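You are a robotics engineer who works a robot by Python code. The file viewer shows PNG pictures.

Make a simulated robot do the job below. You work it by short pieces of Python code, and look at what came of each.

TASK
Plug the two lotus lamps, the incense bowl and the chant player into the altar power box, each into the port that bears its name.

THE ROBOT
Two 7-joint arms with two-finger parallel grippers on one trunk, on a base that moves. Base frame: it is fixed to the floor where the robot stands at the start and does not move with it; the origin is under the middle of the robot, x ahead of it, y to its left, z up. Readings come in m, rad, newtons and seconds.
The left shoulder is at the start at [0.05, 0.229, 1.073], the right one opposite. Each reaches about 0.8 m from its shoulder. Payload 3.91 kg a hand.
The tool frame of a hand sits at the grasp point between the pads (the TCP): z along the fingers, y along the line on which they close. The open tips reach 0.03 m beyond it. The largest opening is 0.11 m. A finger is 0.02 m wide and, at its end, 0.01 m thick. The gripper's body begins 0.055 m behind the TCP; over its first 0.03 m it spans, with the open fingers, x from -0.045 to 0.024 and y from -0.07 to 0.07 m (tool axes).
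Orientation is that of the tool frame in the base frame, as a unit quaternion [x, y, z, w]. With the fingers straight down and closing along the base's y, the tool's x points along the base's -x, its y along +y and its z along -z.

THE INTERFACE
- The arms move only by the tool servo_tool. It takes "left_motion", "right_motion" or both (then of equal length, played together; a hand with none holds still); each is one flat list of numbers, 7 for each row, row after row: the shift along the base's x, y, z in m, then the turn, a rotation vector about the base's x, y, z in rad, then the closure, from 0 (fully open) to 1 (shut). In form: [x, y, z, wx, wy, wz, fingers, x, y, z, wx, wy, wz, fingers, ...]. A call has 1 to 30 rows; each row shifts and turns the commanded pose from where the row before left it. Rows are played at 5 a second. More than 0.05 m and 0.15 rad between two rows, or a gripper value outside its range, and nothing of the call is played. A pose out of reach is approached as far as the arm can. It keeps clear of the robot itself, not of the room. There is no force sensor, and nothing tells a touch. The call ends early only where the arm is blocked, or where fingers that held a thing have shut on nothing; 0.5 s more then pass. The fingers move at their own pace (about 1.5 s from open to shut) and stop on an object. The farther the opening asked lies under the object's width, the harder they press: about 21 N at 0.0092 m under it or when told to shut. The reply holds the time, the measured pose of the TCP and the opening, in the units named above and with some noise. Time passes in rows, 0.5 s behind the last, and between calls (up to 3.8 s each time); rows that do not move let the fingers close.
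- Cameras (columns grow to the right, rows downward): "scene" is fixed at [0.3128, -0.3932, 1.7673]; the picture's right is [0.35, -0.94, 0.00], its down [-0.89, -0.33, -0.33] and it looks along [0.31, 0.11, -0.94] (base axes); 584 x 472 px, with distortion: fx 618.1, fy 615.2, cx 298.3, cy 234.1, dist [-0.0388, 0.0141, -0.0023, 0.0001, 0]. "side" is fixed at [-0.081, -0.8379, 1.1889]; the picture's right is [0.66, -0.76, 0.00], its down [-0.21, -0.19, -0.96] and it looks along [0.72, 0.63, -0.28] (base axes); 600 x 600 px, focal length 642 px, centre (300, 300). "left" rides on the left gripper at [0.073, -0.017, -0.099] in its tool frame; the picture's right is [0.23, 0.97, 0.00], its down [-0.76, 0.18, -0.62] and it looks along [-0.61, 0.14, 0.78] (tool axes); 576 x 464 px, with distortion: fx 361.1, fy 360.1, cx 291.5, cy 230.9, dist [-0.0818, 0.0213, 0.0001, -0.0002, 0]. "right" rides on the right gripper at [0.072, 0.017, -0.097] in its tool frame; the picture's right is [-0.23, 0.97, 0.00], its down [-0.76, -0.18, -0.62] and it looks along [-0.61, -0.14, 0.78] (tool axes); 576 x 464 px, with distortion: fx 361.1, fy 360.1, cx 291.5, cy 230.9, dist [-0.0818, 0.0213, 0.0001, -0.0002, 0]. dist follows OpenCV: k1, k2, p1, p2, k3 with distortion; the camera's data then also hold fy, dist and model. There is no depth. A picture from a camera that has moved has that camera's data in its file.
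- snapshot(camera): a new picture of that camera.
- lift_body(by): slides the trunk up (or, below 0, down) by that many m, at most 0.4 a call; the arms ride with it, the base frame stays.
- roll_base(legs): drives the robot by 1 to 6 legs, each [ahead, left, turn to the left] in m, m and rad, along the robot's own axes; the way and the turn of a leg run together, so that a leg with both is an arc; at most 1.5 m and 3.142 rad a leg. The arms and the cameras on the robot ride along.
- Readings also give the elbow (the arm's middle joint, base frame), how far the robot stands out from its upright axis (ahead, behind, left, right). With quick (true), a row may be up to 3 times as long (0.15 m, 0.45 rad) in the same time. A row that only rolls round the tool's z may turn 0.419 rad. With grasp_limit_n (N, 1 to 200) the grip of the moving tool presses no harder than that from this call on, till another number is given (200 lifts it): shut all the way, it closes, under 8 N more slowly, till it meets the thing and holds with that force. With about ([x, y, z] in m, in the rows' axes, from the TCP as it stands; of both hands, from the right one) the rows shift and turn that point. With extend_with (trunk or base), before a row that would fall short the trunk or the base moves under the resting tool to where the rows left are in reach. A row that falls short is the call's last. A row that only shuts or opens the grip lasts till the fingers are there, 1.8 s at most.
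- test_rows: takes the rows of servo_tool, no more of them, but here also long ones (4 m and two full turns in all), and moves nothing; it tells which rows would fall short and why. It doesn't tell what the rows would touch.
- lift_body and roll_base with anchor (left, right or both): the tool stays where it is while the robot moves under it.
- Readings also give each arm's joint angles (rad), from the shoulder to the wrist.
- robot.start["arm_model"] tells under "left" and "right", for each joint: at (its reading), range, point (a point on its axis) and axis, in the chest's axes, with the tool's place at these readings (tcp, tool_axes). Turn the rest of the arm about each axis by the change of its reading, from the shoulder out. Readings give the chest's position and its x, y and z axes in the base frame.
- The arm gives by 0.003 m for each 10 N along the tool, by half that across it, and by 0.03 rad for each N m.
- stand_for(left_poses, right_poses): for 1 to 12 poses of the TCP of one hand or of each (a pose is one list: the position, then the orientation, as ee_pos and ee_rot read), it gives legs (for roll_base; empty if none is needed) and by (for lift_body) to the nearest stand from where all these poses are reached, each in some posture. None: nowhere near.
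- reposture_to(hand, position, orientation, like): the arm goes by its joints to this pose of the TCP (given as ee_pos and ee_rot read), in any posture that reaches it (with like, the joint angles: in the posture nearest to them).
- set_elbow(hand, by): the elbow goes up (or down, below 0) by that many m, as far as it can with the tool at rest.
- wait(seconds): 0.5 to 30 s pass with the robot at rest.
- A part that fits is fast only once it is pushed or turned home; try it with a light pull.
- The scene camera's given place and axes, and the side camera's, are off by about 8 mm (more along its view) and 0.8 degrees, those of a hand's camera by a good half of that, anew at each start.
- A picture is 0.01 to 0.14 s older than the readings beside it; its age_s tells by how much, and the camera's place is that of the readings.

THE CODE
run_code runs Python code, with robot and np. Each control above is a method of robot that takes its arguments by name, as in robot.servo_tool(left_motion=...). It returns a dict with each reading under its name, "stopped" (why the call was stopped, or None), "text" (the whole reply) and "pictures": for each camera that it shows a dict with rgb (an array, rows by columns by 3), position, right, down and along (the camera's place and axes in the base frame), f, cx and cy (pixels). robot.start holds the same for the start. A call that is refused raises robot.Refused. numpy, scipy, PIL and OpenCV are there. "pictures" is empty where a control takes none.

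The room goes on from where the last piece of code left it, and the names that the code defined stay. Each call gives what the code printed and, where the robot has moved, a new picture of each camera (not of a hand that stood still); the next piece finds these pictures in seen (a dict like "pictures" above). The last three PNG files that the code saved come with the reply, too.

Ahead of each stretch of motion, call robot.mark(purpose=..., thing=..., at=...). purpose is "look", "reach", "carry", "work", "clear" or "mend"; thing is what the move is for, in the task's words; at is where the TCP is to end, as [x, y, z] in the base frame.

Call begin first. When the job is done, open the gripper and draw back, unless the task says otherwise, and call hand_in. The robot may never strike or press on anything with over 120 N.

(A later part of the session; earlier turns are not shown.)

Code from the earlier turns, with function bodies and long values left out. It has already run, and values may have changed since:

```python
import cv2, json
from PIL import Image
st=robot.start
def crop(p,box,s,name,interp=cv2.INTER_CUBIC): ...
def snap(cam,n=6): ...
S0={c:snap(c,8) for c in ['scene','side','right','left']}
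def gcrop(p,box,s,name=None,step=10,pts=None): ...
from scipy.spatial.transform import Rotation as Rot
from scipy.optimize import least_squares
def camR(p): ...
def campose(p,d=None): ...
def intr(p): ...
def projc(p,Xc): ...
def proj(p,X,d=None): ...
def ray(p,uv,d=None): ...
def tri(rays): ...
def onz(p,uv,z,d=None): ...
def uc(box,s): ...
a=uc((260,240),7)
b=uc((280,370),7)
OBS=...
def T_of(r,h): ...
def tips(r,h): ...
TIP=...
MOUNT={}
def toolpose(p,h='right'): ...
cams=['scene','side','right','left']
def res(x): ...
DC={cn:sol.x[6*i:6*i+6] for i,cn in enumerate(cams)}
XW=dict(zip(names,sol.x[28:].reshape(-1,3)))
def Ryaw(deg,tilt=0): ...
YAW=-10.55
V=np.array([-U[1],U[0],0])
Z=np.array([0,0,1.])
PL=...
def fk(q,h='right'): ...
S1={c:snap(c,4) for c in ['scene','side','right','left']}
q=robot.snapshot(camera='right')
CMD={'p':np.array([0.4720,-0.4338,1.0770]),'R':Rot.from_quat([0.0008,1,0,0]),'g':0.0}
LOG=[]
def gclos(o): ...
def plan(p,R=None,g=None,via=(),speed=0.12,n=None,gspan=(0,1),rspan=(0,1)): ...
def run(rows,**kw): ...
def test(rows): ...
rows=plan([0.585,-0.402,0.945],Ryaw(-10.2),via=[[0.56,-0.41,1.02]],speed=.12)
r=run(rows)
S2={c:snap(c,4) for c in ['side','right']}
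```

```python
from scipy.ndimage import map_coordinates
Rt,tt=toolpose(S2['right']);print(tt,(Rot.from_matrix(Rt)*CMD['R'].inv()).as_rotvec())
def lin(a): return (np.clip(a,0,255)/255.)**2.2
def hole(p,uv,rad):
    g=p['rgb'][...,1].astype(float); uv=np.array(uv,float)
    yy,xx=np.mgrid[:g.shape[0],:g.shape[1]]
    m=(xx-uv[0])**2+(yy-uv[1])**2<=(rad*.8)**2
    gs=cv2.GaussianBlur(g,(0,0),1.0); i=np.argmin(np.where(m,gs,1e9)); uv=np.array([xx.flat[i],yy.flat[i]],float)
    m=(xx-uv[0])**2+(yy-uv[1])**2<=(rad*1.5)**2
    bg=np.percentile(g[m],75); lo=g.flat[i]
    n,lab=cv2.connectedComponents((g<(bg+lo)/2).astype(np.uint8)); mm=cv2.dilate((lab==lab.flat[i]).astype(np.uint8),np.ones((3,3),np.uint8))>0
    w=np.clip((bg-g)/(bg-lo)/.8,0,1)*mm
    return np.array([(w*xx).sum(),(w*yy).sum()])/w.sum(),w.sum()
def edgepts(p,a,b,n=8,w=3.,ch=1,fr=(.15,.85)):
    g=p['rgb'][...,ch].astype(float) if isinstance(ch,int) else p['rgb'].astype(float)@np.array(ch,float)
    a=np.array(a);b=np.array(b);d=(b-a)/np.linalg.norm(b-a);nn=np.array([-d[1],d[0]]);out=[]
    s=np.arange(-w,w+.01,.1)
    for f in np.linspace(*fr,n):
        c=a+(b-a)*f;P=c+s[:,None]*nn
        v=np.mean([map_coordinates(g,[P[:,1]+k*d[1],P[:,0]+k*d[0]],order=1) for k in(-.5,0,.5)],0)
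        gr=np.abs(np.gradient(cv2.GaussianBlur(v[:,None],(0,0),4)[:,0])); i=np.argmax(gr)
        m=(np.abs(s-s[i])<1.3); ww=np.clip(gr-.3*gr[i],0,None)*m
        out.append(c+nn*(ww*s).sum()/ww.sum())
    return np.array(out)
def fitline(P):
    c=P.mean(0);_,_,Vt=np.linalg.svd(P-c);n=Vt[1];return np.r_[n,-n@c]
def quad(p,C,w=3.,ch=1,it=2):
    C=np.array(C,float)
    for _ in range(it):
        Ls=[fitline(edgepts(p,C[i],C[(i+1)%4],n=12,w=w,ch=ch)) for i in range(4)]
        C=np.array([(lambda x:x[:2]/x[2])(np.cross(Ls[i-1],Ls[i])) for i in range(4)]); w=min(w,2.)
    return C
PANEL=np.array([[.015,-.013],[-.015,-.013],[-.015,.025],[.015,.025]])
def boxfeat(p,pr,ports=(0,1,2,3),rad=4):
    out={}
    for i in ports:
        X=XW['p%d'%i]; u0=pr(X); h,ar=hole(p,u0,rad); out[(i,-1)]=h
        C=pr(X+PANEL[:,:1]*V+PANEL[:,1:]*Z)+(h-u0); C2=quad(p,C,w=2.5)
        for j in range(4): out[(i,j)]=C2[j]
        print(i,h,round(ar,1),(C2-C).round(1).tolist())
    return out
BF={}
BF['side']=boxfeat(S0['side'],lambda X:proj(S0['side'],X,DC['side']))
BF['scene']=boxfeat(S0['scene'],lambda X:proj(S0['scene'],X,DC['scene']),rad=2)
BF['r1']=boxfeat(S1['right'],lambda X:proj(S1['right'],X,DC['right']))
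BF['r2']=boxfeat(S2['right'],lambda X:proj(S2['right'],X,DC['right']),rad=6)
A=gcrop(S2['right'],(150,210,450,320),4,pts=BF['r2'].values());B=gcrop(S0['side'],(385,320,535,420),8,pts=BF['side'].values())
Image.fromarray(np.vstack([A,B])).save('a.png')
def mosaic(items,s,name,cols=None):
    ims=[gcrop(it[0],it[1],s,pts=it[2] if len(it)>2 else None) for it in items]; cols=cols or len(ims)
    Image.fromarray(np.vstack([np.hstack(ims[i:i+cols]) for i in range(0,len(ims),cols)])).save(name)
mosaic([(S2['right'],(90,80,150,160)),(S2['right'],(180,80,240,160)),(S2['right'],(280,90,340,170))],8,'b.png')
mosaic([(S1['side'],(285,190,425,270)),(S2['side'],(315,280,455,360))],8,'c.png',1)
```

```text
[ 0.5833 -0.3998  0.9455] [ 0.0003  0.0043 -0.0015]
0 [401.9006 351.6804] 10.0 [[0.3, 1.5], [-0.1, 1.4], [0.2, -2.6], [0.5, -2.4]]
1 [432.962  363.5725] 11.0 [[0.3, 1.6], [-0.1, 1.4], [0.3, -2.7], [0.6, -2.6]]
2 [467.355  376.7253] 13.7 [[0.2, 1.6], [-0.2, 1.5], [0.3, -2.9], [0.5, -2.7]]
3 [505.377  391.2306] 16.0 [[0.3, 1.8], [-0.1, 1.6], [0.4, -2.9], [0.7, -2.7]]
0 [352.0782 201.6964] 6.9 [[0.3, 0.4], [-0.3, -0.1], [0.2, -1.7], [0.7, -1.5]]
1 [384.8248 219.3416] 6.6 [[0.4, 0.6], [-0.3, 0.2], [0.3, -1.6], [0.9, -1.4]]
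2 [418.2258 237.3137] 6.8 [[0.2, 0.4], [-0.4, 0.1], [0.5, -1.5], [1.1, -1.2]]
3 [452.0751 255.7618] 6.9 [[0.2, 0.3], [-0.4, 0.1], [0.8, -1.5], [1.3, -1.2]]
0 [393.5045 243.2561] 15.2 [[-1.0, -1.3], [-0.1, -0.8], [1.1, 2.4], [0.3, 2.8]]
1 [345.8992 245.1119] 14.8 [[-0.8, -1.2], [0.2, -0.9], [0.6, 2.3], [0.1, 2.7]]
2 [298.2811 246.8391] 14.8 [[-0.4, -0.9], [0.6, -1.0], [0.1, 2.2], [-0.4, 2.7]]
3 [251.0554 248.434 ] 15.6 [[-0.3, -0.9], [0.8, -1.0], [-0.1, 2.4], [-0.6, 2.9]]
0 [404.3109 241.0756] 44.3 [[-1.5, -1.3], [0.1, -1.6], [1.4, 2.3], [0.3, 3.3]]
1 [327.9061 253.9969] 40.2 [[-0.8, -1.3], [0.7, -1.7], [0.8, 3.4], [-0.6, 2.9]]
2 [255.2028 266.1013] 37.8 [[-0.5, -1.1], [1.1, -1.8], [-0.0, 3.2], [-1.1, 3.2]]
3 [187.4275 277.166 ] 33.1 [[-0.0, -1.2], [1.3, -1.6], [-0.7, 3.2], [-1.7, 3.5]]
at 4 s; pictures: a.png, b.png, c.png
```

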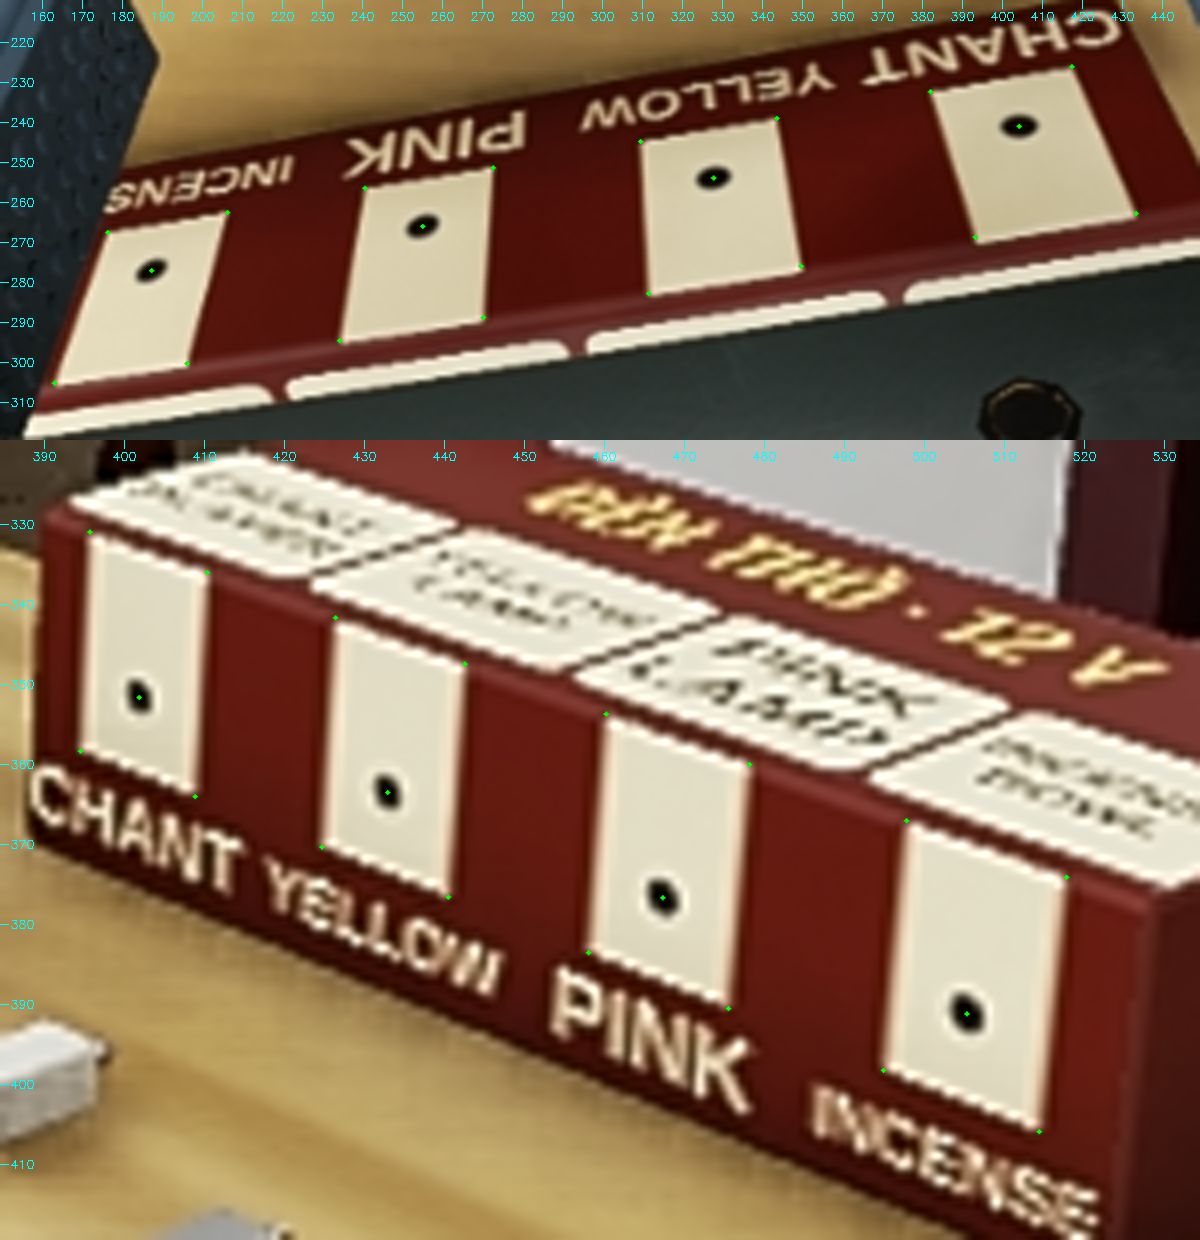

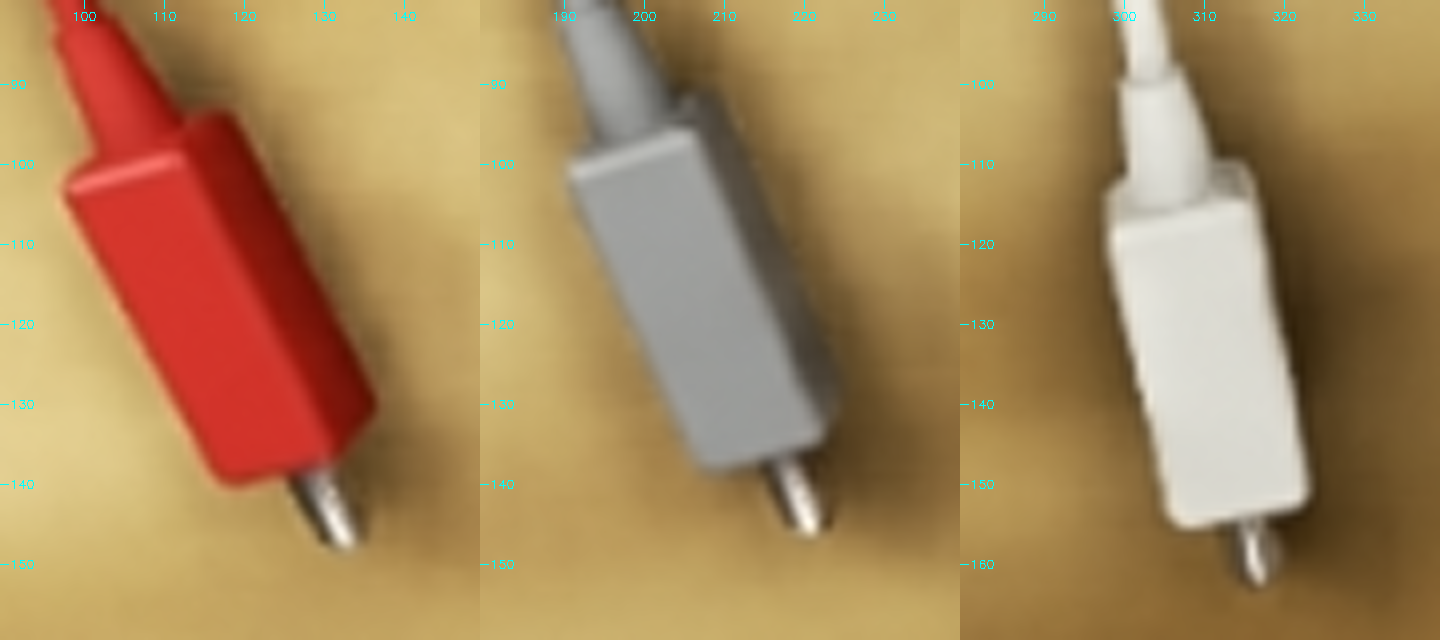

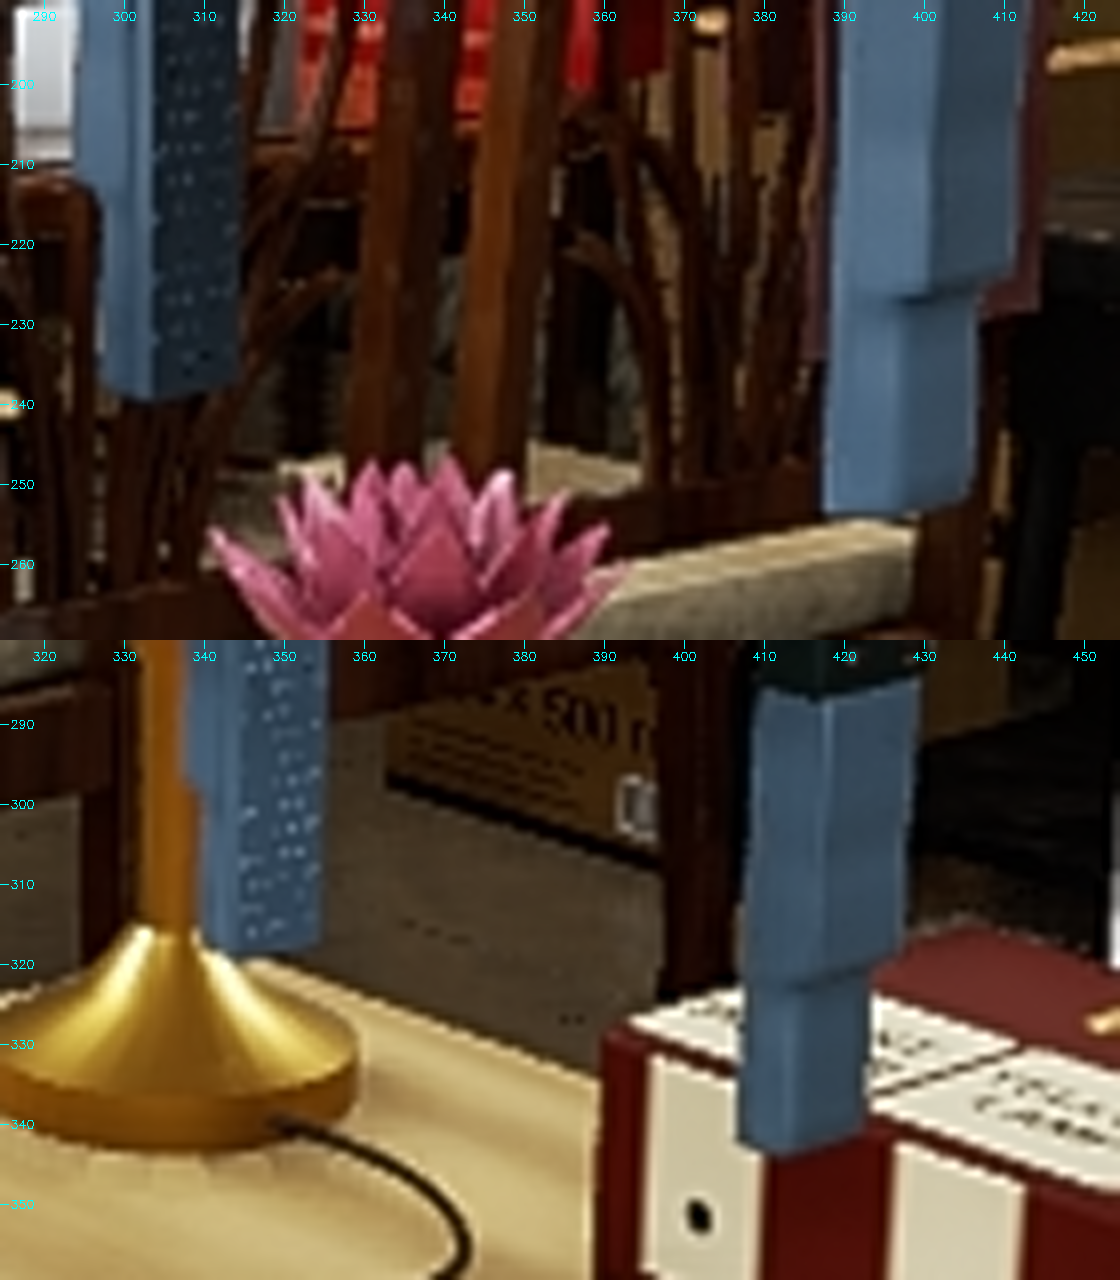

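```python
import io,contextlib
PANEL=np.array([[.0143,-.015],[-.0143,-.015],[-.0143,.029],[.0143,.029]])
with contextlib.redirect_stdout(io.StringIO()):
    BF['side']=boxfeat(S0['side'],lambda X:proj(S0['side'],X,DC['side']))
    BF['scene']=boxfeat(S0['scene'],lambda X:proj(S0['scene'],X,DC['scene']),rad=2)
    BF['r1']=boxfeat(S1['right'],lambda X:proj(S1['right'],X,DC['right']))
    BF['r2']=boxfeat(S2['right'],lambda X:proj(S2['right'],X,DC['right']),rad=6)
CHEST=np.array([.1459,-.0814,1.0740])
def prior_pose(r,p,chest):
    Rf,tf,_=fk(r['right_joint angles']); Rc,tc=toolpose(p)
    R=Rot.concatenate([Rot.from_matrix(Rf),Rot.from_quat(r['right_ee_rot']),Rot.from_matrix(Rc)]).mean(weights=[1,1.5,.7])
    t=.5*(tf+chest)+.35*np.array(r['right_ee_pos'])+.15*tc
    return R.as_matrix(),t
r1read={'right_joint angles':[-0.035, 2.011, 0.452, 2.016, -0.991, 1.717, -2.541],'right_ee_rot':[.001,1,0,0],'right_ee_pos':[0.4725, -0.4341, 1.0772]}
HV={'r0':prior_pose(st,S0['right'],np.array([0,0,1.0738])),'r1':prior_pose(r1read,S1['right'],CHEST),'r2':prior_pose(S2['r'],S2['right'],CHEST)}
# plug observations: (view, plug, corner code (sx,sy,sz) or 'tip', uv, sigma)
cc={'FL':(1,1,1),'FR':(1,-1,1),'BR':(-1,-1,1),'BL':(-1,1,1)}
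PO=[]
for k,o in OBS.items():
    n=k.split('_')[0]
    if n in PL:
        for cn,uv in o.items(): PO.append(({'right':'r0'}.get(cn,cn),n,cc[k.split('_')[1]],uv,.7))
m1=uc((90,80),8);m2=uc((180-60,80),8);m3=uc((280-120,90),8)
PO+=[('r2','red',(-1,-1,1),m1(58,190),.6),('r2','red',(-1,1,1),m1(182,153),.6),('r2','red',(1,1,1),m1(337,463),.6),('r2','red',(1,-1,1),m1(220,492),.6),('r2','red',(1,1,-1),m1(380,405),.6),('r2','red',(-1,1,-1),m1(226,105),.6),
('r2','grey',(-1,-1,1),m2(563,170),.6),('r2','grey',(-1,1,1),m2(692,130),.6),('r2','grey',(1,1,1),m2(827,442),.6),('r2','grey',(1,-1,1),m2(702,476),.6),('r2','grey',(1,1,-1),m2(847,390),.8),
('r2','white',(-1,-1,1),m3(1104,234),.6),('r2','white',(-1,1,1),m3(1247,198),.6),('r2','white',(1,1,1),m3(1312,503),.6),('r2','white',(1,-1,1),m3(1173,535),.6),
('r2','red','tip',m1(346,541),.8),('r2','grey','tip',m2(811,528),.8),('r2','white','tip',m3(1260,579),.8),
('scene','red','tip',a(1127,561),.5),('scene','grey','tip',a(902,365),.5),('scene','white','tip',a(705,117),.5),('scene','black','tip',a(205,116),.5),
('side','red',(-1,-1,-1),b(1094,622),.6),('side','red',(1,-1,-1),b(1208,564),.6),('side','white',(-1,-1,-1),b(718,273),.6),('side','white',(1,-1,-1),b(820,229),.6),('side','black',(-1,-1,-1),b(125,167),.6),('side','black',(1,-1,-1),b(246,138),.6)]
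c1=uc((285,190),8);c2=uc((315,200),8)
# (camera, handview, opening, sx, sy, uv, sigma)
TO=[(('r0' if cn=='right' else cn),('r0' if h=='right' else 'left'),.11,sx,sy,uv,.6) for cn,h,sx,sy,uv in TIP]
TO+=[('side','r1',.11,1,1,c1(151,404),.5),('side','r1',.11,-1,1,c1(240,386),.5),('side','r1',.11,1,-1,c1(823,511),.5),('side','r2',.11,1,1,c2(238,959),.5),('side','r2',.11,-1,1,c2(323,944),.5),('side','r2',.11,1,-1,c2(737,1146),.5)]
FREE=[k for k in OBS if k.split('_')[0] in('box','ch','tab')]
PAR={**{'c_'+c:DC[c].copy() for c in cams},'fing':np.zeros(4),'box':np.array([*(XW['p1']+XW['p2'])/2,np.radians(YAW),.0603,.0143,-.015,.029,0.]),'tz':np.array([.798]),'dim':np.array([.029,.012,.011,.009]),
 **{'pl_'+n:np.array([*PL[n][0],np.radians(PL[n][1])]) for n in PL},**{'X_'+k:XW[k].copy() for k in FREE},**{'v_'+k:np.zeros(6) for k in HV},'v_left':np.zeros(6)}
def handpose(P,v):
    R,t=HV[v] if v!='left' else toolpose(S0['left'],'left'); d=P['v_'+v]
    return Rot.from_rotvec(d[3:]).as_matrix()@R,t+d[:3]
def mount(P,h='right'):
    R,t=MOUNT[h];d=P['c_'+h]; return R@Rot.from_rotvec(d[3:]).as_matrix(),t+R@d[:3]
def viewcam(P,v):
    if v in('scene','side'): return (S0[v],*campose(S0[v],P['c_'+v]))
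    h='left' if v=='left' else 'right'; Rt,tt=handpose(P,v);Rm,tm=mount(P,h); return S0[h],Rt@Rm,tt+Rt@tm
def pv(C,X): return projc(C[0],(np.asarray(X)-C[2])@C[1])
def boxpt(P,i,j=-1):
    b_=P['box'];v=np.array([-np.sin(b_[3]),np.cos(b_[3]),0]);u=np.array([v[1],-v[0],0]);X=b_[:3]+v*b_[4]*(1.5-i)
    if j<0: return X+u*b_[8]
    return X+v*b_[5]*(1,-1,-1,1)[j]+Z*b_[(6,6,7,7)[j]]
def plugloc(P,c):
    d=P['dim']; return np.array([d[0]/2+d[3],0,0]) if c=='tip' else np.array(c)*d[:3]/2
def plugpt(P,n,c):
    x,y,w=P['pl_'+n];l=plugloc(P,c)
    return np.array([x+np.cos(w)*l[0]-np.sin(w)*l[1],y+np.sin(w)*l[0]+np.cos(w)*l[1],P['tz'][0]+P['dim'][2]/2+l[2]])
EXTRA=[]
def resid(P,verbose=False):
    C={v:viewcam(P,v) for v in ['scene','side','left',*HV]};r={}
    r['cam']=np.concatenate([P['c_'+cn]/((1 if cn in('scene','side') else .7)*np.array([.006,.006,.012,.01,.01,.01])) for cn in cams])
    r['fing']=P['fing']/np.array([.001,.0005,.001,.0003])
    r['view']=np.concatenate([P['v_'+v]/np.array([.0012 if v in('r0','left') else .0005]*3+[.002]*3) for v in [*HV,'left']])
    for v,f in BF.items():
        r['box_'+v]=((pv(C[v],[boxpt(P,*k) for k in f])-np.array(list(f.values())))/(.3 if v=='scene' else .2)).ravel()
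    r['plug']=np.concatenate([(pv(C[v],plugpt(P,n,c))-uv)/s for v,n,c,uv,s in PO])
    g=P['fing'];rr=[];HP={v:handpose(P,v) for v in [*HV,'left']}
    for cn,hv,o,sx,sy,uv,s in TO:
        Rt,tt=HP[hv]; rr.append((pv(C[cn],Rt@np.array([sx*(.01+g[0])+g[3],sy*(o/2+g[1]),.03+g[2]])+tt)-uv)/s)
    r['tips']=np.concatenate(rr)
    r['free']=np.concatenate([(pv(C[cn],P['X_'+k])-uv)/.8 for k in FREE for cn,uv in OBS[k].items()])
    r['tz']=np.array([(P['X_'+k][2]-P['tz'][0])/.002 for k in['box_BFR','box_BFL','ch_BFR','ch_BFL','tab_L']]+[P['box'][8]/.0005])
    for i,f in enumerate(EXTRA): r['x%d'%i]=f(P,C,HP)
    if verbose: print({k:round(float(np.sqrt(np.mean(v**2))),2) for k,v in r.items()})
    return np.concatenate(list(r.values()))
def solve(keys=None,show=None):
    keys=keys or list(PAR); sz=np.cumsum([0]+[len(PAR[k]) for k in keys])
    def un(x): return {**PAR,**{k:x[sz[i]:sz[i+1]] for i,k in enumerate(keys)}}
    s=least_squares(lambda x:resid(un(x)),np.concatenate([PAR[k] for k in keys]),x_scale=.001,loss='soft_l1',f_scale=1.5,max_nfev=25)
    PAR.update(un(s.x)); resid(PAR,True)
    sd=np.sqrt(np.diag(np.linalg.pinv(s.jac.T@s.jac)))
    for i,k in enumerate(keys):
        if (show is None and k[0]!='X') or (show and k in show): print(k,(PAR[k]*1000).round(2),'+-',(sd[sz[i]:sz[i+1]]*1000).round(2))
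solve()
print(mount(PAR))
```

```text
{'cam': 0.81, 'fing': 0.73, 'view': 0.31, 'box_side': 0.68, 'box_scene': 0.37, 'box_r1': 0.78, 'box_r2': 0.6, 'plug': 0.5, 'tips': 0.48, 'free': 0.41, 'tz': 0.71}
c_scene [ 3.85  4.76  5.75  5.84 17.53  2.15] +- [3.87 4.06 2.49 4.1  3.92 2.1 ]
c_side [ 5.82  1.64  7.5   1.12 -1.01 -1.38] +- [1.74 1.68 2.03 1.8  2.17 1.67]
c_right [ -1.94  -0.94 -12.89  -1.12  -7.75   3.99] +- [0.38 0.75 1.03 2.26 2.   1.66]
c_left [-5.89 -1.24  2.34  6.61 -9.26  4.72] +- [0.57 0.84 1.05 3.58 3.23 1.9 ]
fing [-0.3   0.72 -0.14 -0.  ] +- [0.11 0.25 0.97 0.3 ]
box [ 689.69 -451.51  840.03 -185.48   59.95   14.31  -15.29   28.79   -0.44] +- [0.86 0.56 1.32 2.1  0.17 0.05 0.17 0.18 0.14]
tz [801.56] +- [1.31]
dim [28.9  12.13 10.99  9.52] +- [0.21 0.2  0.38 0.33]
pl_white [ 609.04 -400.96 -170.95] +- [ 0.78  0.49 10.4 ]
pl_grey [ 567.93 -461.53 -133.74] +- [ 0.72  0.5  10.33]
pl_red [ 542.15 -521.48 -188.07] +- [0.72 0.58 9.93]
pl_black [ 570.56 -286.91 -344.86] +- [ 0.84  0.62 19.59]
v_r0 [ 0.21 -0.03  0.58 -0.23 -0.8  -1.07] +- [0.74 0.76 0.63 1.67 1.59 1.76]
v_r1 [-0.2   0.16 -0.06 -1.16  0.45  0.33] +- [0.42 0.42 0.39 1.49 1.46 1.43]
v_r2 [ 0.2   0.01 -0.05  0.89  0.2   0.32] +- [0.46 0.42 0.43 1.48 1.6  1.47]
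v_left [-0.28 -0.7   0.29 -0.23  0.41 -0.32] +- [0.95 1.17 0.74 1.89 1.97 1.82]
(array([[-0.2336, -0.7606, -0.6058],
       [ 0.9723, -0.1801, -0.1488],
       [ 0.0041, -0.6238,  0.7816]]), array([ 0.0809,  0.0168, -0.1065]))
at 4 s; pictures: none, as the robot has not moved
```

```python
def grasp_pose(n,back=.002):
    x,y,w=PAR['pl_'+n]; return np.array([x-back*np.cos(w),y-back*np.sin(w),PAR['tz'][0]+.03]),np.degrees(w)
gp,gy=grasp_pose('white')
robot.mark(purpose="reach",thing="chant player's plug",at=[float(v) for v in gp+Z*.0015])
r=run(plan(gp+Z*.022,Ryaw(gy),g=gclos(.044),via=[gp+Z*.08],speed=.08))
def grab(r,cs=('side','right'),n=4):
    S={c:snap(c,n) for c in cs};S['r']=r;S['cmd']=dict(CMD);return S
S3=grab(r)
def addview(name,S):
    HV[name]=prior_pose(S['r'],S['right'],CHEST);PAR['v_'+name]=np.zeros(6)
addview('r3',S3)
C8=[(sx,sy,sz) for sx in(1,-1) for sy in(1,-1) for sz in(1,-1)]+['tip']
def fingerpts(v,o):
    Rt,tt=handpose(PAR,v);g=PAR['fing']
    return np.array([[sx*(.01+g[0])+g[3],sy*(o/2+g[1]),.03+g[2]] for sy in(-1,1) for sx in(1,-1)])@Rt.T+tt
pts=np.array([plugpt(PAR,n,c) for n in PL for c in C8]+list(fingerpts('r3',r['right_opening'])))
gcrop(S3['right'],(200,70,400,240),6,'a.png',pts=pv(viewcam(PAR,'r3'),pts))
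gcrop(S3['right'],(0,30,200,200),6,'b.png',pts=pv(viewcam(PAR,'r3'),pts))
gcrop(S3['side'],(345,350,445,440),10,'c.png',pts=pv(viewcam(PAR,'side'),pts))
```

```text
stopped None t 5.9 
 cmd [ 0.6071 -0.4006  0.8536] ee [0.607, -0.4014, 0.852] fk(chest) [ 0.4597 -0.3205 -0.2206] chest [0.1465, -0.0814, 1.0743] [-0.293, 0.21] 
 rot err ee [0.0025 0.0058 0.0007] fk [0.0015 0.0053 0.0008] open 0.0445 q [-0.89, 2.353, 0.483, 1.749, -1.131, 0.99, -2.407] elbow [0.3824, -0.5258, 1.203] 
 cmd-fk [ 0.1474 -0.0801  1.0742]
at 6 s; pictures: scene, right, side, a.png, b.png, c.png
```

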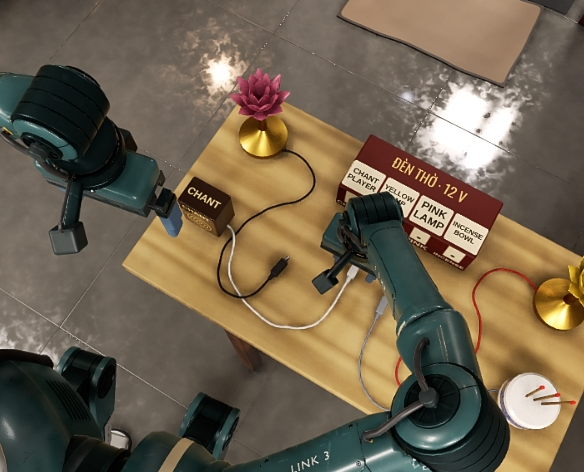

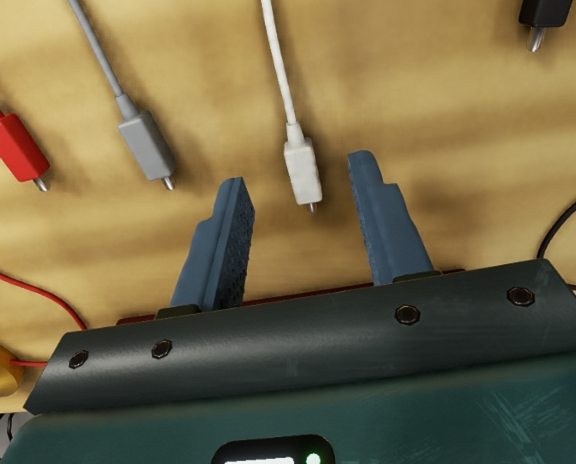

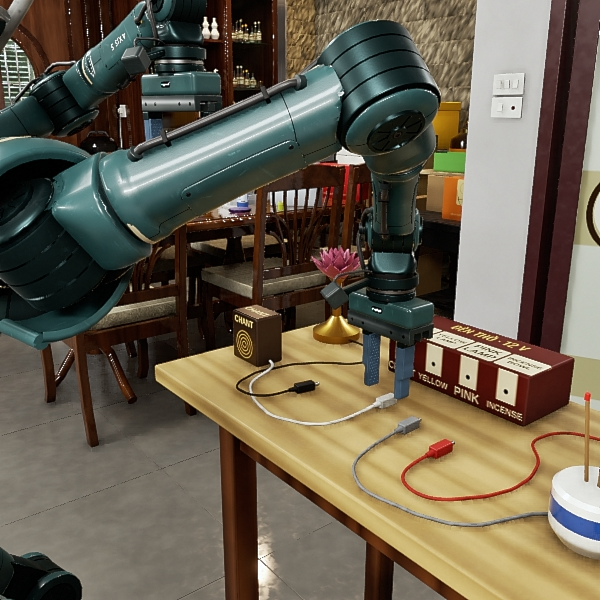

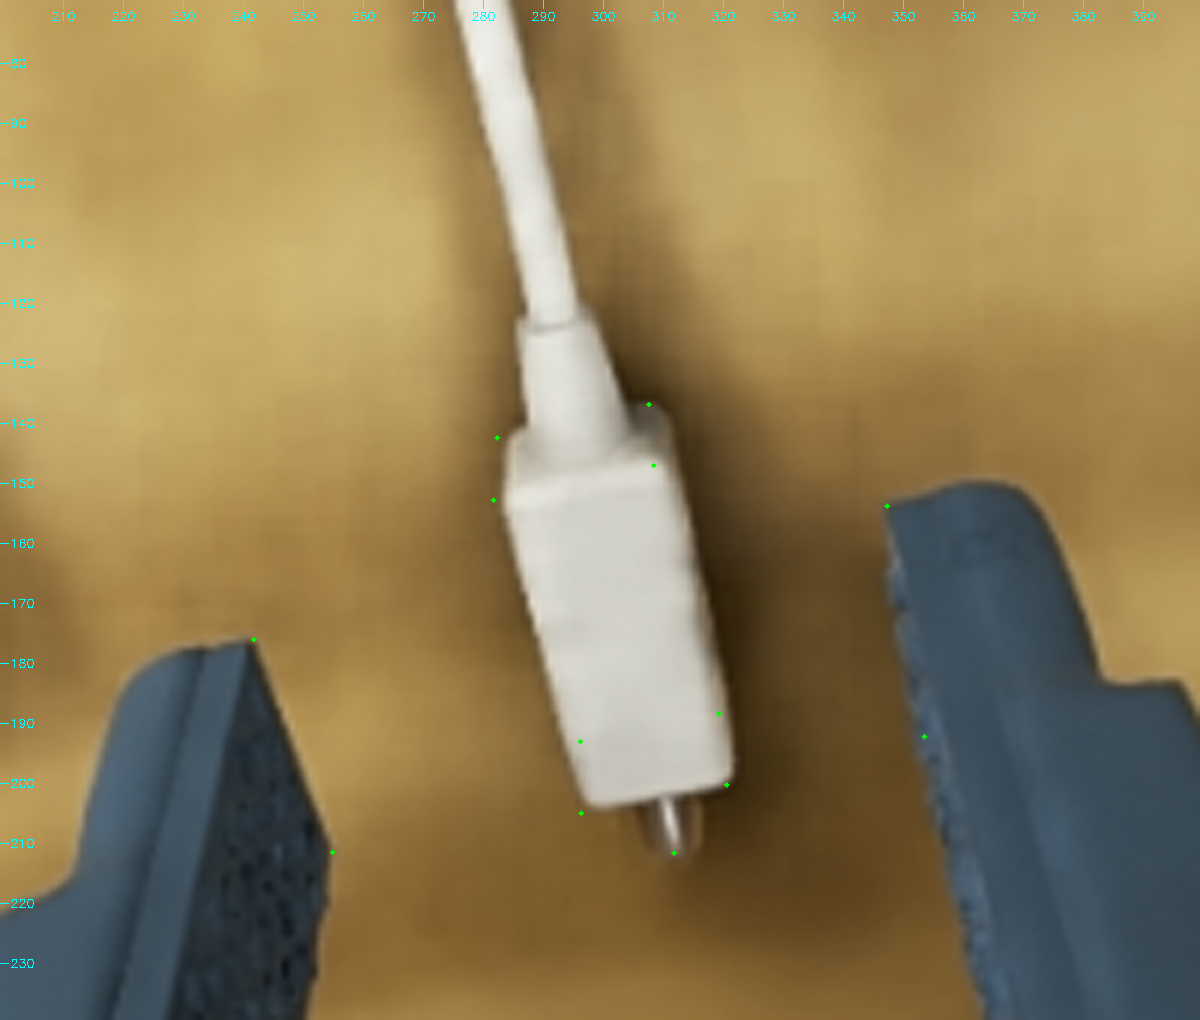

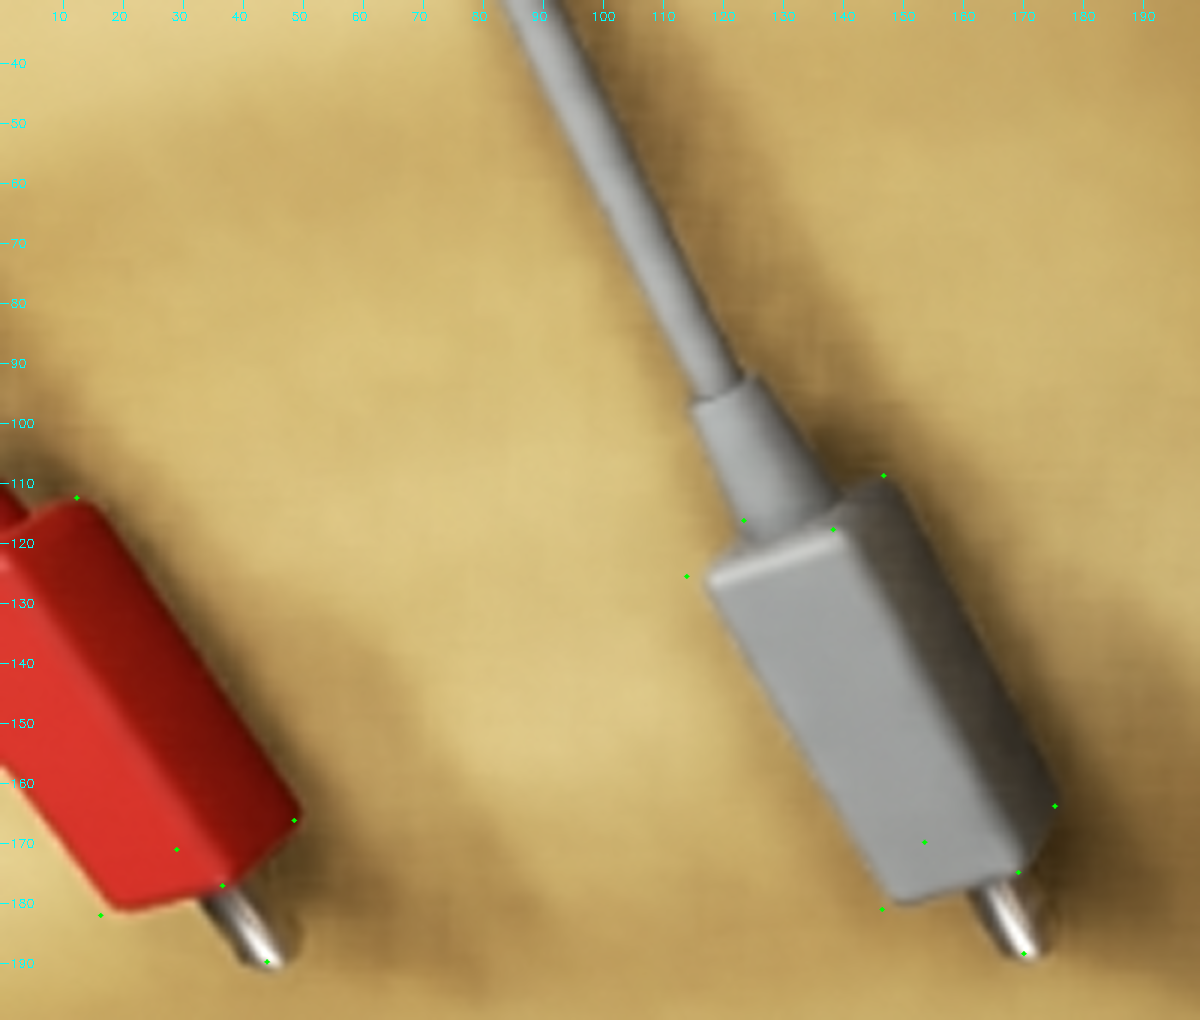

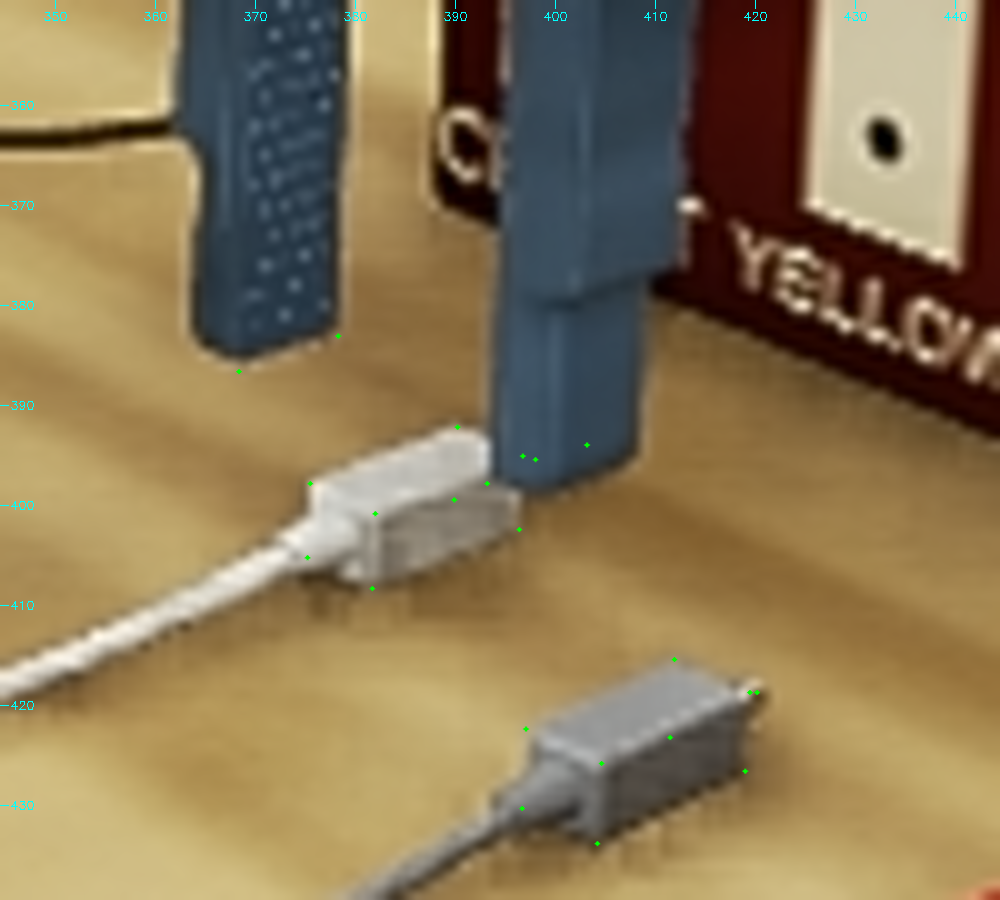

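```python
from scipy.spatial import ConvexHull
PAR['dim']=np.array([.0295,.012,.0115,.009]);PAR['rad']=np.array([.001])
SG=np.array([(sx,sy,sz) for sx in(1,-1) for sy in(1,-1) for sz in(1,-1)],float)
def plugframe(P,n):
    x,y,w=P['pl_'+n]; return np.array([[np.cos(w),-np.sin(w),0],[np.sin(w),np.cos(w),0],[0,0,1]]),np.array([x,y,P['tz'][0]+P['dim'][2]/2])
def bodyhull(P,C,F):
    X=(SG*(P['dim'][:3]/2-P['rad'][0]))@F[0].T+F[1]; Xc=(X-C[2])@C[1]
    # circles round each inner corner
    d=(X-C[2]);d/=np.linalg.norm(d,axis=1)[:,None];e1=np.cross(d,C[1][:,1]);e1/=np.linalg.norm(e1,axis=1)[:,None];e2=np.cross(d,e1)
    th=np.arange(16)*np.pi/8
    Q=X[:,None]+P['rad'][0]*1.01*(np.cos(th)[None,:,None]*e1[:,None]+np.sin(th)[None,:,None]*e2[:,None])
    return ConvexHull(pv(C,Q.reshape(-1,3)))
def sd_hull(H,pts): return (pts@H.equations[:,:2].T+H.equations[:,2]).max(1)
def cylhull(C,F,secs):
    th=np.arange(24)*np.pi/12
    Q=np.concatenate([np.stack([np.full(24,x),r_*np.cos(th),r_*np.sin(th)],1) for x,r_ in secs])
    return ConvexHull(pv(C,Q@F[0].T+F[1]))
CH={'white':(-.2,0,1),'grey':(-.8,0,1),'red':(-.5,1,0),'black':(1,0,-.3)}
def hull_samples(H,step=2.):
    Pv=H.points[H.vertices];Pv=np.vstack([Pv,Pv[:1]]);L=np.r_[0,np.cumsum(np.linalg.norm(np.diff(Pv,axis=0),axis=1))]
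    s=np.arange(0,L[-1],step);Q=np.stack([np.interp(s,L,Pv[:,i]) for i in(0,1)],1)
    N=H.equations[np.argmax(Q@H.equations[:,:2].T+H.equations[:,2],1),:2];return Q,N
def find_edges(p,Q,N,ch,w=2.5,sign=0,thr=6):
    g=p['rgb'].astype(float)@np.array(ch,float);s=np.arange(-w,w+.01,.1);out=[]
    for c_,nn in zip(Q,N):
        if not(4<c_[0]<g.shape[1]-5 and 4<c_[1]<g.shape[0]-5): continue
        Pp=c_+s[:,None]*nn
        v=np.mean([map_coordinates(g,[Pp[:,1]+k*nn[0],Pp[:,0]-k*nn[1]],order=1) for k in(-.5,0,.5)],0)
        gr=np.gradient(cv2.GaussianBlur(v[:,None],(0,0),4)[:,0])*10; gr=np.abs(gr) if sign==0 else gr*sign;i=np.argmax(gr)
        if gr[i]<thr or i<4 or i>len(s)-5: continue
        ww=np.clip(gr-.3*gr[i],0,None)*(np.abs(s-s[i])<1.3);out.append(c_+nn*(ww*s).sum()/ww.sum())
    return np.array(out).reshape(-1,2)
PIC={'scene':S0['scene'],'side':S0['side'],'r0':S0['right'],'r1':S1['right'],'r2':S2['right'],'r3':S3['right']}
SIL={}
def getsil(v,n,w=2.5):
    C=viewcam(PAR,v);F=plugframe(PAR,n);Q,N=hull_samples(bodyhull(PAR,C,F))
    m=(sd_hull(cylhull(C,F,[(.0145,.003),(.025,.003)]),Q)>1.5)&(sd_hull(cylhull(C,F,[(-.0145,.0045),(-.03,.003)]),Q)>1.5)
    SIL[(v,n)]=find_edges(PIC[v],Q[m],N[m],CH[n],w,sign=-1 if n in('white','grey') else 1)
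def silres(P,C,HP):
    return np.concatenate([sd_hull(bodyhull(P,C[v],plugframe(P,n)),pts)/.5 for (v,n),pts in SIL.items() if len(pts)]+[(P['rad']-.001)/.001])
EXTRA[:]=[silres]
PO[:]=[(v,n,c_,uv,s*(1 if c_=='tip' else 3)) for v,n,c_,uv,s in PO if c_=='tip' or v=='left']
f3=uc((200,70),6);s3=uc((345,350),10)
TO+=[('r3','r3',.0445,1,-1,f3(252,638),.5),('r3','r3',.0445,-1,-1,f3(333,858),.7),('r3','r3',.0445,1,1,f3(883,501),.5),('side','r3',.0445,1,1,s3(241,362),.4),('side','r3',.0445,-1,1,s3(337,327),.4),('side','r3',.0445,1,-1,s3(491,477),.5)]
pairs=[(v,n) for v in PIC for n in PL if (v,n) not in[('r1','black')]]
for w in (3.5,2.):
    for v,n in pairs: getsil(v,n,w if v in('r2','r3') else 2.)
    solve(show=None if w==2 else ['tz'])
print(mount(PAR));print(handpose(PAR,'r3')[1],(Rot.from_matrix(handpose(PAR,'r3')[0])*CMD['R'].inv()).as_rotvec())
def ocrop(p,box,s,name=None,hulls=(),pts=None):
    c_=gcrop(p,box,s,pts=pts)
    for H in hulls:
        Pv=((H.points[H.vertices]-box[:2]+.5)*s-.5)*16; cv2.polylines(c_,[Pv.round().astype(np.int32)],True,(255,0,255),1,cv2.LINE_AA,4)
    if name: Image.fromarray(c_).save(name)
    return c_
ocrop(PIC['r3'],(0,80,360,230),4,'a.png',[bodyhull(PAR,viewcam(PAR,'r3'),plugframe(PAR,n)) for n in PL],np.vstack([SIL[('r3',n)] for n in PL]))
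ocrop(PIC['side'],(280,370,470,470),7,'b.png',[bodyhull(PAR,viewcam(PAR,'side'),plugframe(PAR,n)) for n in PL],np.vstack([SIL[('side',n)] for n in PL]))
```

```text
{'cam': 0.79, 'fing': 0.65, 'view': 0.42, 'box_side': 0.68, 'box_scene': 0.35, 'box_r1': 0.77, 'box_r2': 0.6, 'plug': 0.43, 'tips': 0.63, 'free': 0.4, 'tz': 0.77, 'x0': 0.45}
tz [799.76] +- [1.11]
{'cam': 0.79, 'fing': 0.66, 'view': 0.42, 'box_side': 0.68, 'box_scene': 0.35, 'box_r1': 0.77, 'box_r2': 0.6, 'plug': 0.45, 'tips': 0.63, 'free': 0.4, 'tz': 0.81, 'x0': 0.43}
c_scene [ 3.93  4.29  5.62  5.78 17.6   2.87] +- [3.83 3.93 2.08 3.95 3.87 1.98]
c_side [ 4.57  0.67  5.77 -0.51  0.47 -0.14] +- [1.63 1.47 1.61 1.38 1.96 1.36]
c_right [ -1.65  -0.79 -12.51   0.15  -9.06   4.09] +- [0.3  0.7  0.9  1.86 1.68 1.53]
c_left [-5.98 -1.27  2.56  6.65 -8.63  4.58] +- [0.62 0.84 0.92 3.51 3.54 2.08]
fing [-0.26  0.64 -0.1  -0.02] +- [0.09 0.14 0.96 0.3 ]
box [ 690.53 -451.66  838.75 -185.8    60.11   14.35  -15.36   28.91   -0.44] +- [0.65 0.45 1.14 2.02 0.12 0.05 0.16 0.17 0.14]
tz [799.49] +- [1.11]
dim [29.64 12.83 12.85  9.44] +- [0.13 0.06 0.18 0.31]
pl_white [ 609.35 -400.83 -185.1 ] +- [0.58 0.37 3.7 ]
pl_grey [ 568.21 -461.62 -131.8 ] +- [0.55 0.38 4.11]
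pl_red [ 542.37 -521.65 -184.62] +- [0.57 0.43 4.9 ]
pl_black [ 570.96 -286.5  -360.99] +- [0.59 0.43 7.92]
v_r0 [ 0.14  0.7   0.63 -0.6  -0.17  0.27] +- [0.67 0.75 0.57 1.58 1.49 1.53]
v_r1 [-0.08  0.3  -0.1  -0.74 -0.31  0.28] +- [0.4  0.4  0.38 1.35 1.37 1.24]
v_r2 [ 0.44  0.04 -0.2   1.63  0.3   1.16] +- [0.37 0.34 0.31 1.33 1.44 1.24]
v_left [-0.35 -0.4   0.51 -0.27  0.47 -0.11] +- [0.89 1.08 0.71 1.9  1.98 1.86]
v_r3 [-0.3  -0.35  0.13 -0.51  0.   -1.3 ] +- [0.41 0.35 0.38 1.33 1.8  1.28]
rad [1.9] +- [0.13]
(array([[-0.2344, -0.7613, -0.6045],
       [ 0.9721, -0.1804, -0.1498],
       [ 0.005 , -0.6228,  0.7824]]), array([ 0.0805,  0.017 , -0.1063]))
[ 0.6058 -0.402   0.853 ] [ 0.0015  0.0052 -0.0006]
at 6 s; pictures: a.png, b.png
```

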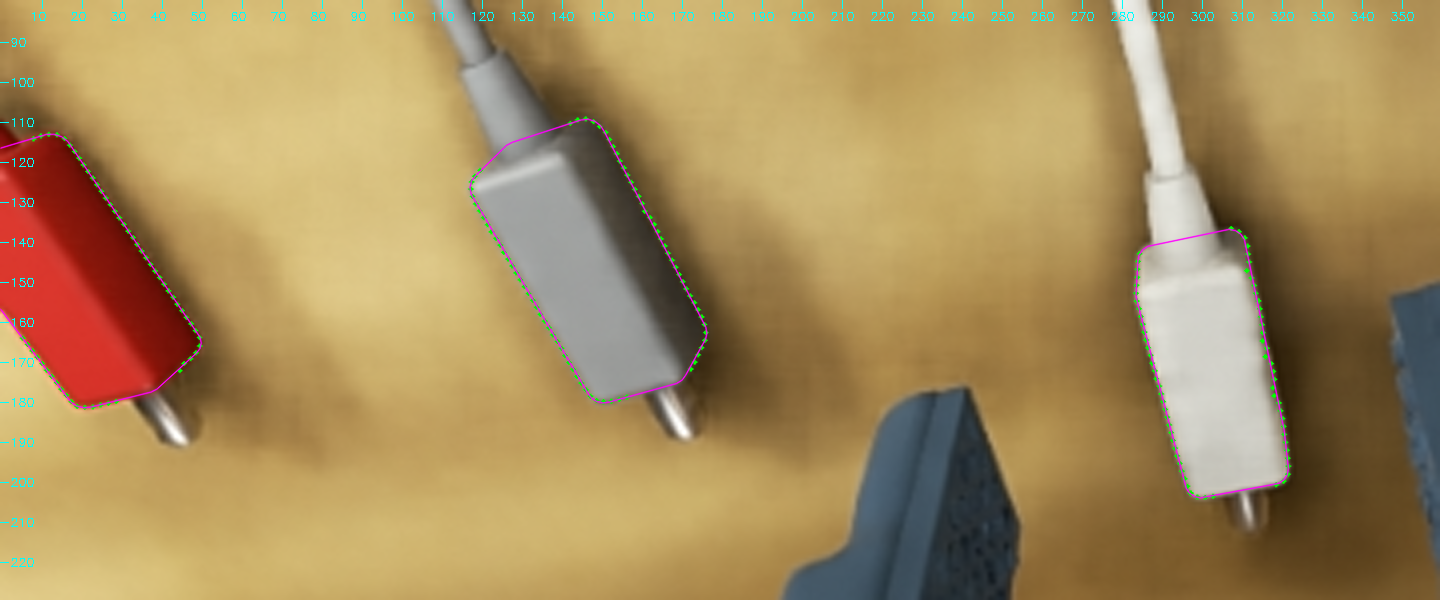

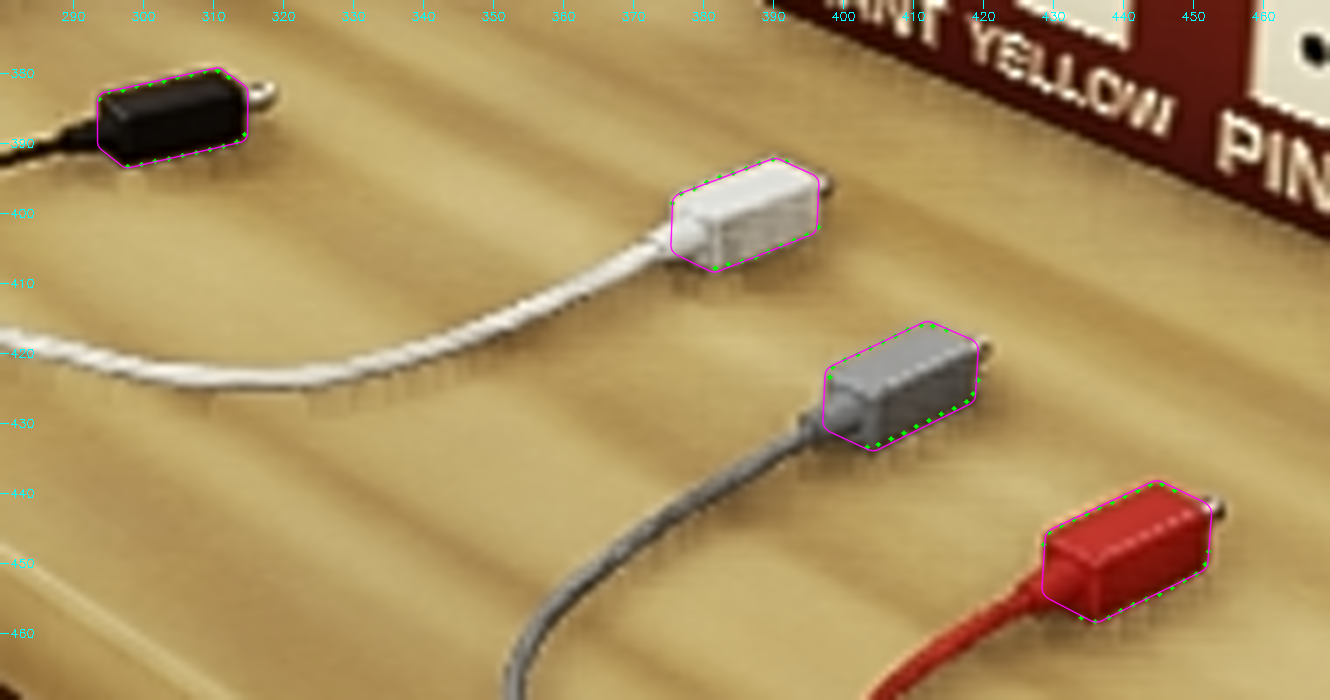

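```python
gp,gy=grasp_pose('white')
rows=plan(gp+[.0007,.0007,.0017],Ryaw(gy),g=gclos(.028),n=4)
rows+=[0,0,0,0,0,0,1.0];CMD['g']=1.0
r=run(rows)
S4=grab(r);addview('r4',S4);PIC['r4']=S4['right']
def plughulls(C,F,P=None):
    P=P or PAR;h=P['dim'][0]/2
    return [bodyhull(P,C,F),cylhull(C,F,[(h,.00275),(h+P['dim'][3]-.001,.00275),(h+P['dim'][3],.002)]),cylhull(C,F,[(-h,.0042),(-h-.012,.0028)])]
F=plugframe(PAR,'white')
ocrop(S4['right'],(230,130,380,280),7,'a.png',plughulls(viewcam(PAR,'r4'),F),pv(viewcam(PAR,'r4'),fingerpts('r4',r['right_opening'])))
ocrop(S4['side'],(355,375,415,425),16,'b.png',plughulls(viewcam(PAR,'side'),F),pv(viewcam(PAR,'side'),fingerpts('r4',r['right_opening'])))
print(HV['r4'][1])
```

```text
stopped None t 7.5 
 cmd [ 0.6081 -0.3998  0.8312] ee [0.6079, -0.4001, 0.8305] fk(chest) [ 0.462  -0.3205 -0.242 ] chest [0.1465, -0.0814, 1.0743] [-0.293, 0.21] 
 rot err ee [ 0.0024  0.0038 -0.0011] fk [ 0.002   0.0034 -0.0028] open 0.0123 q [-0.946, 2.368, 0.478, 1.731, -1.147, 0.939, -2.384] elbow [0.3938, -0.5194, 1.1913] 
 cmd-fk [ 0.1461 -0.0793  1.0732]
[ 0.6078 -0.401   0.8312]
at 8 s; pictures: scene, right, side, a.png, b.png
```

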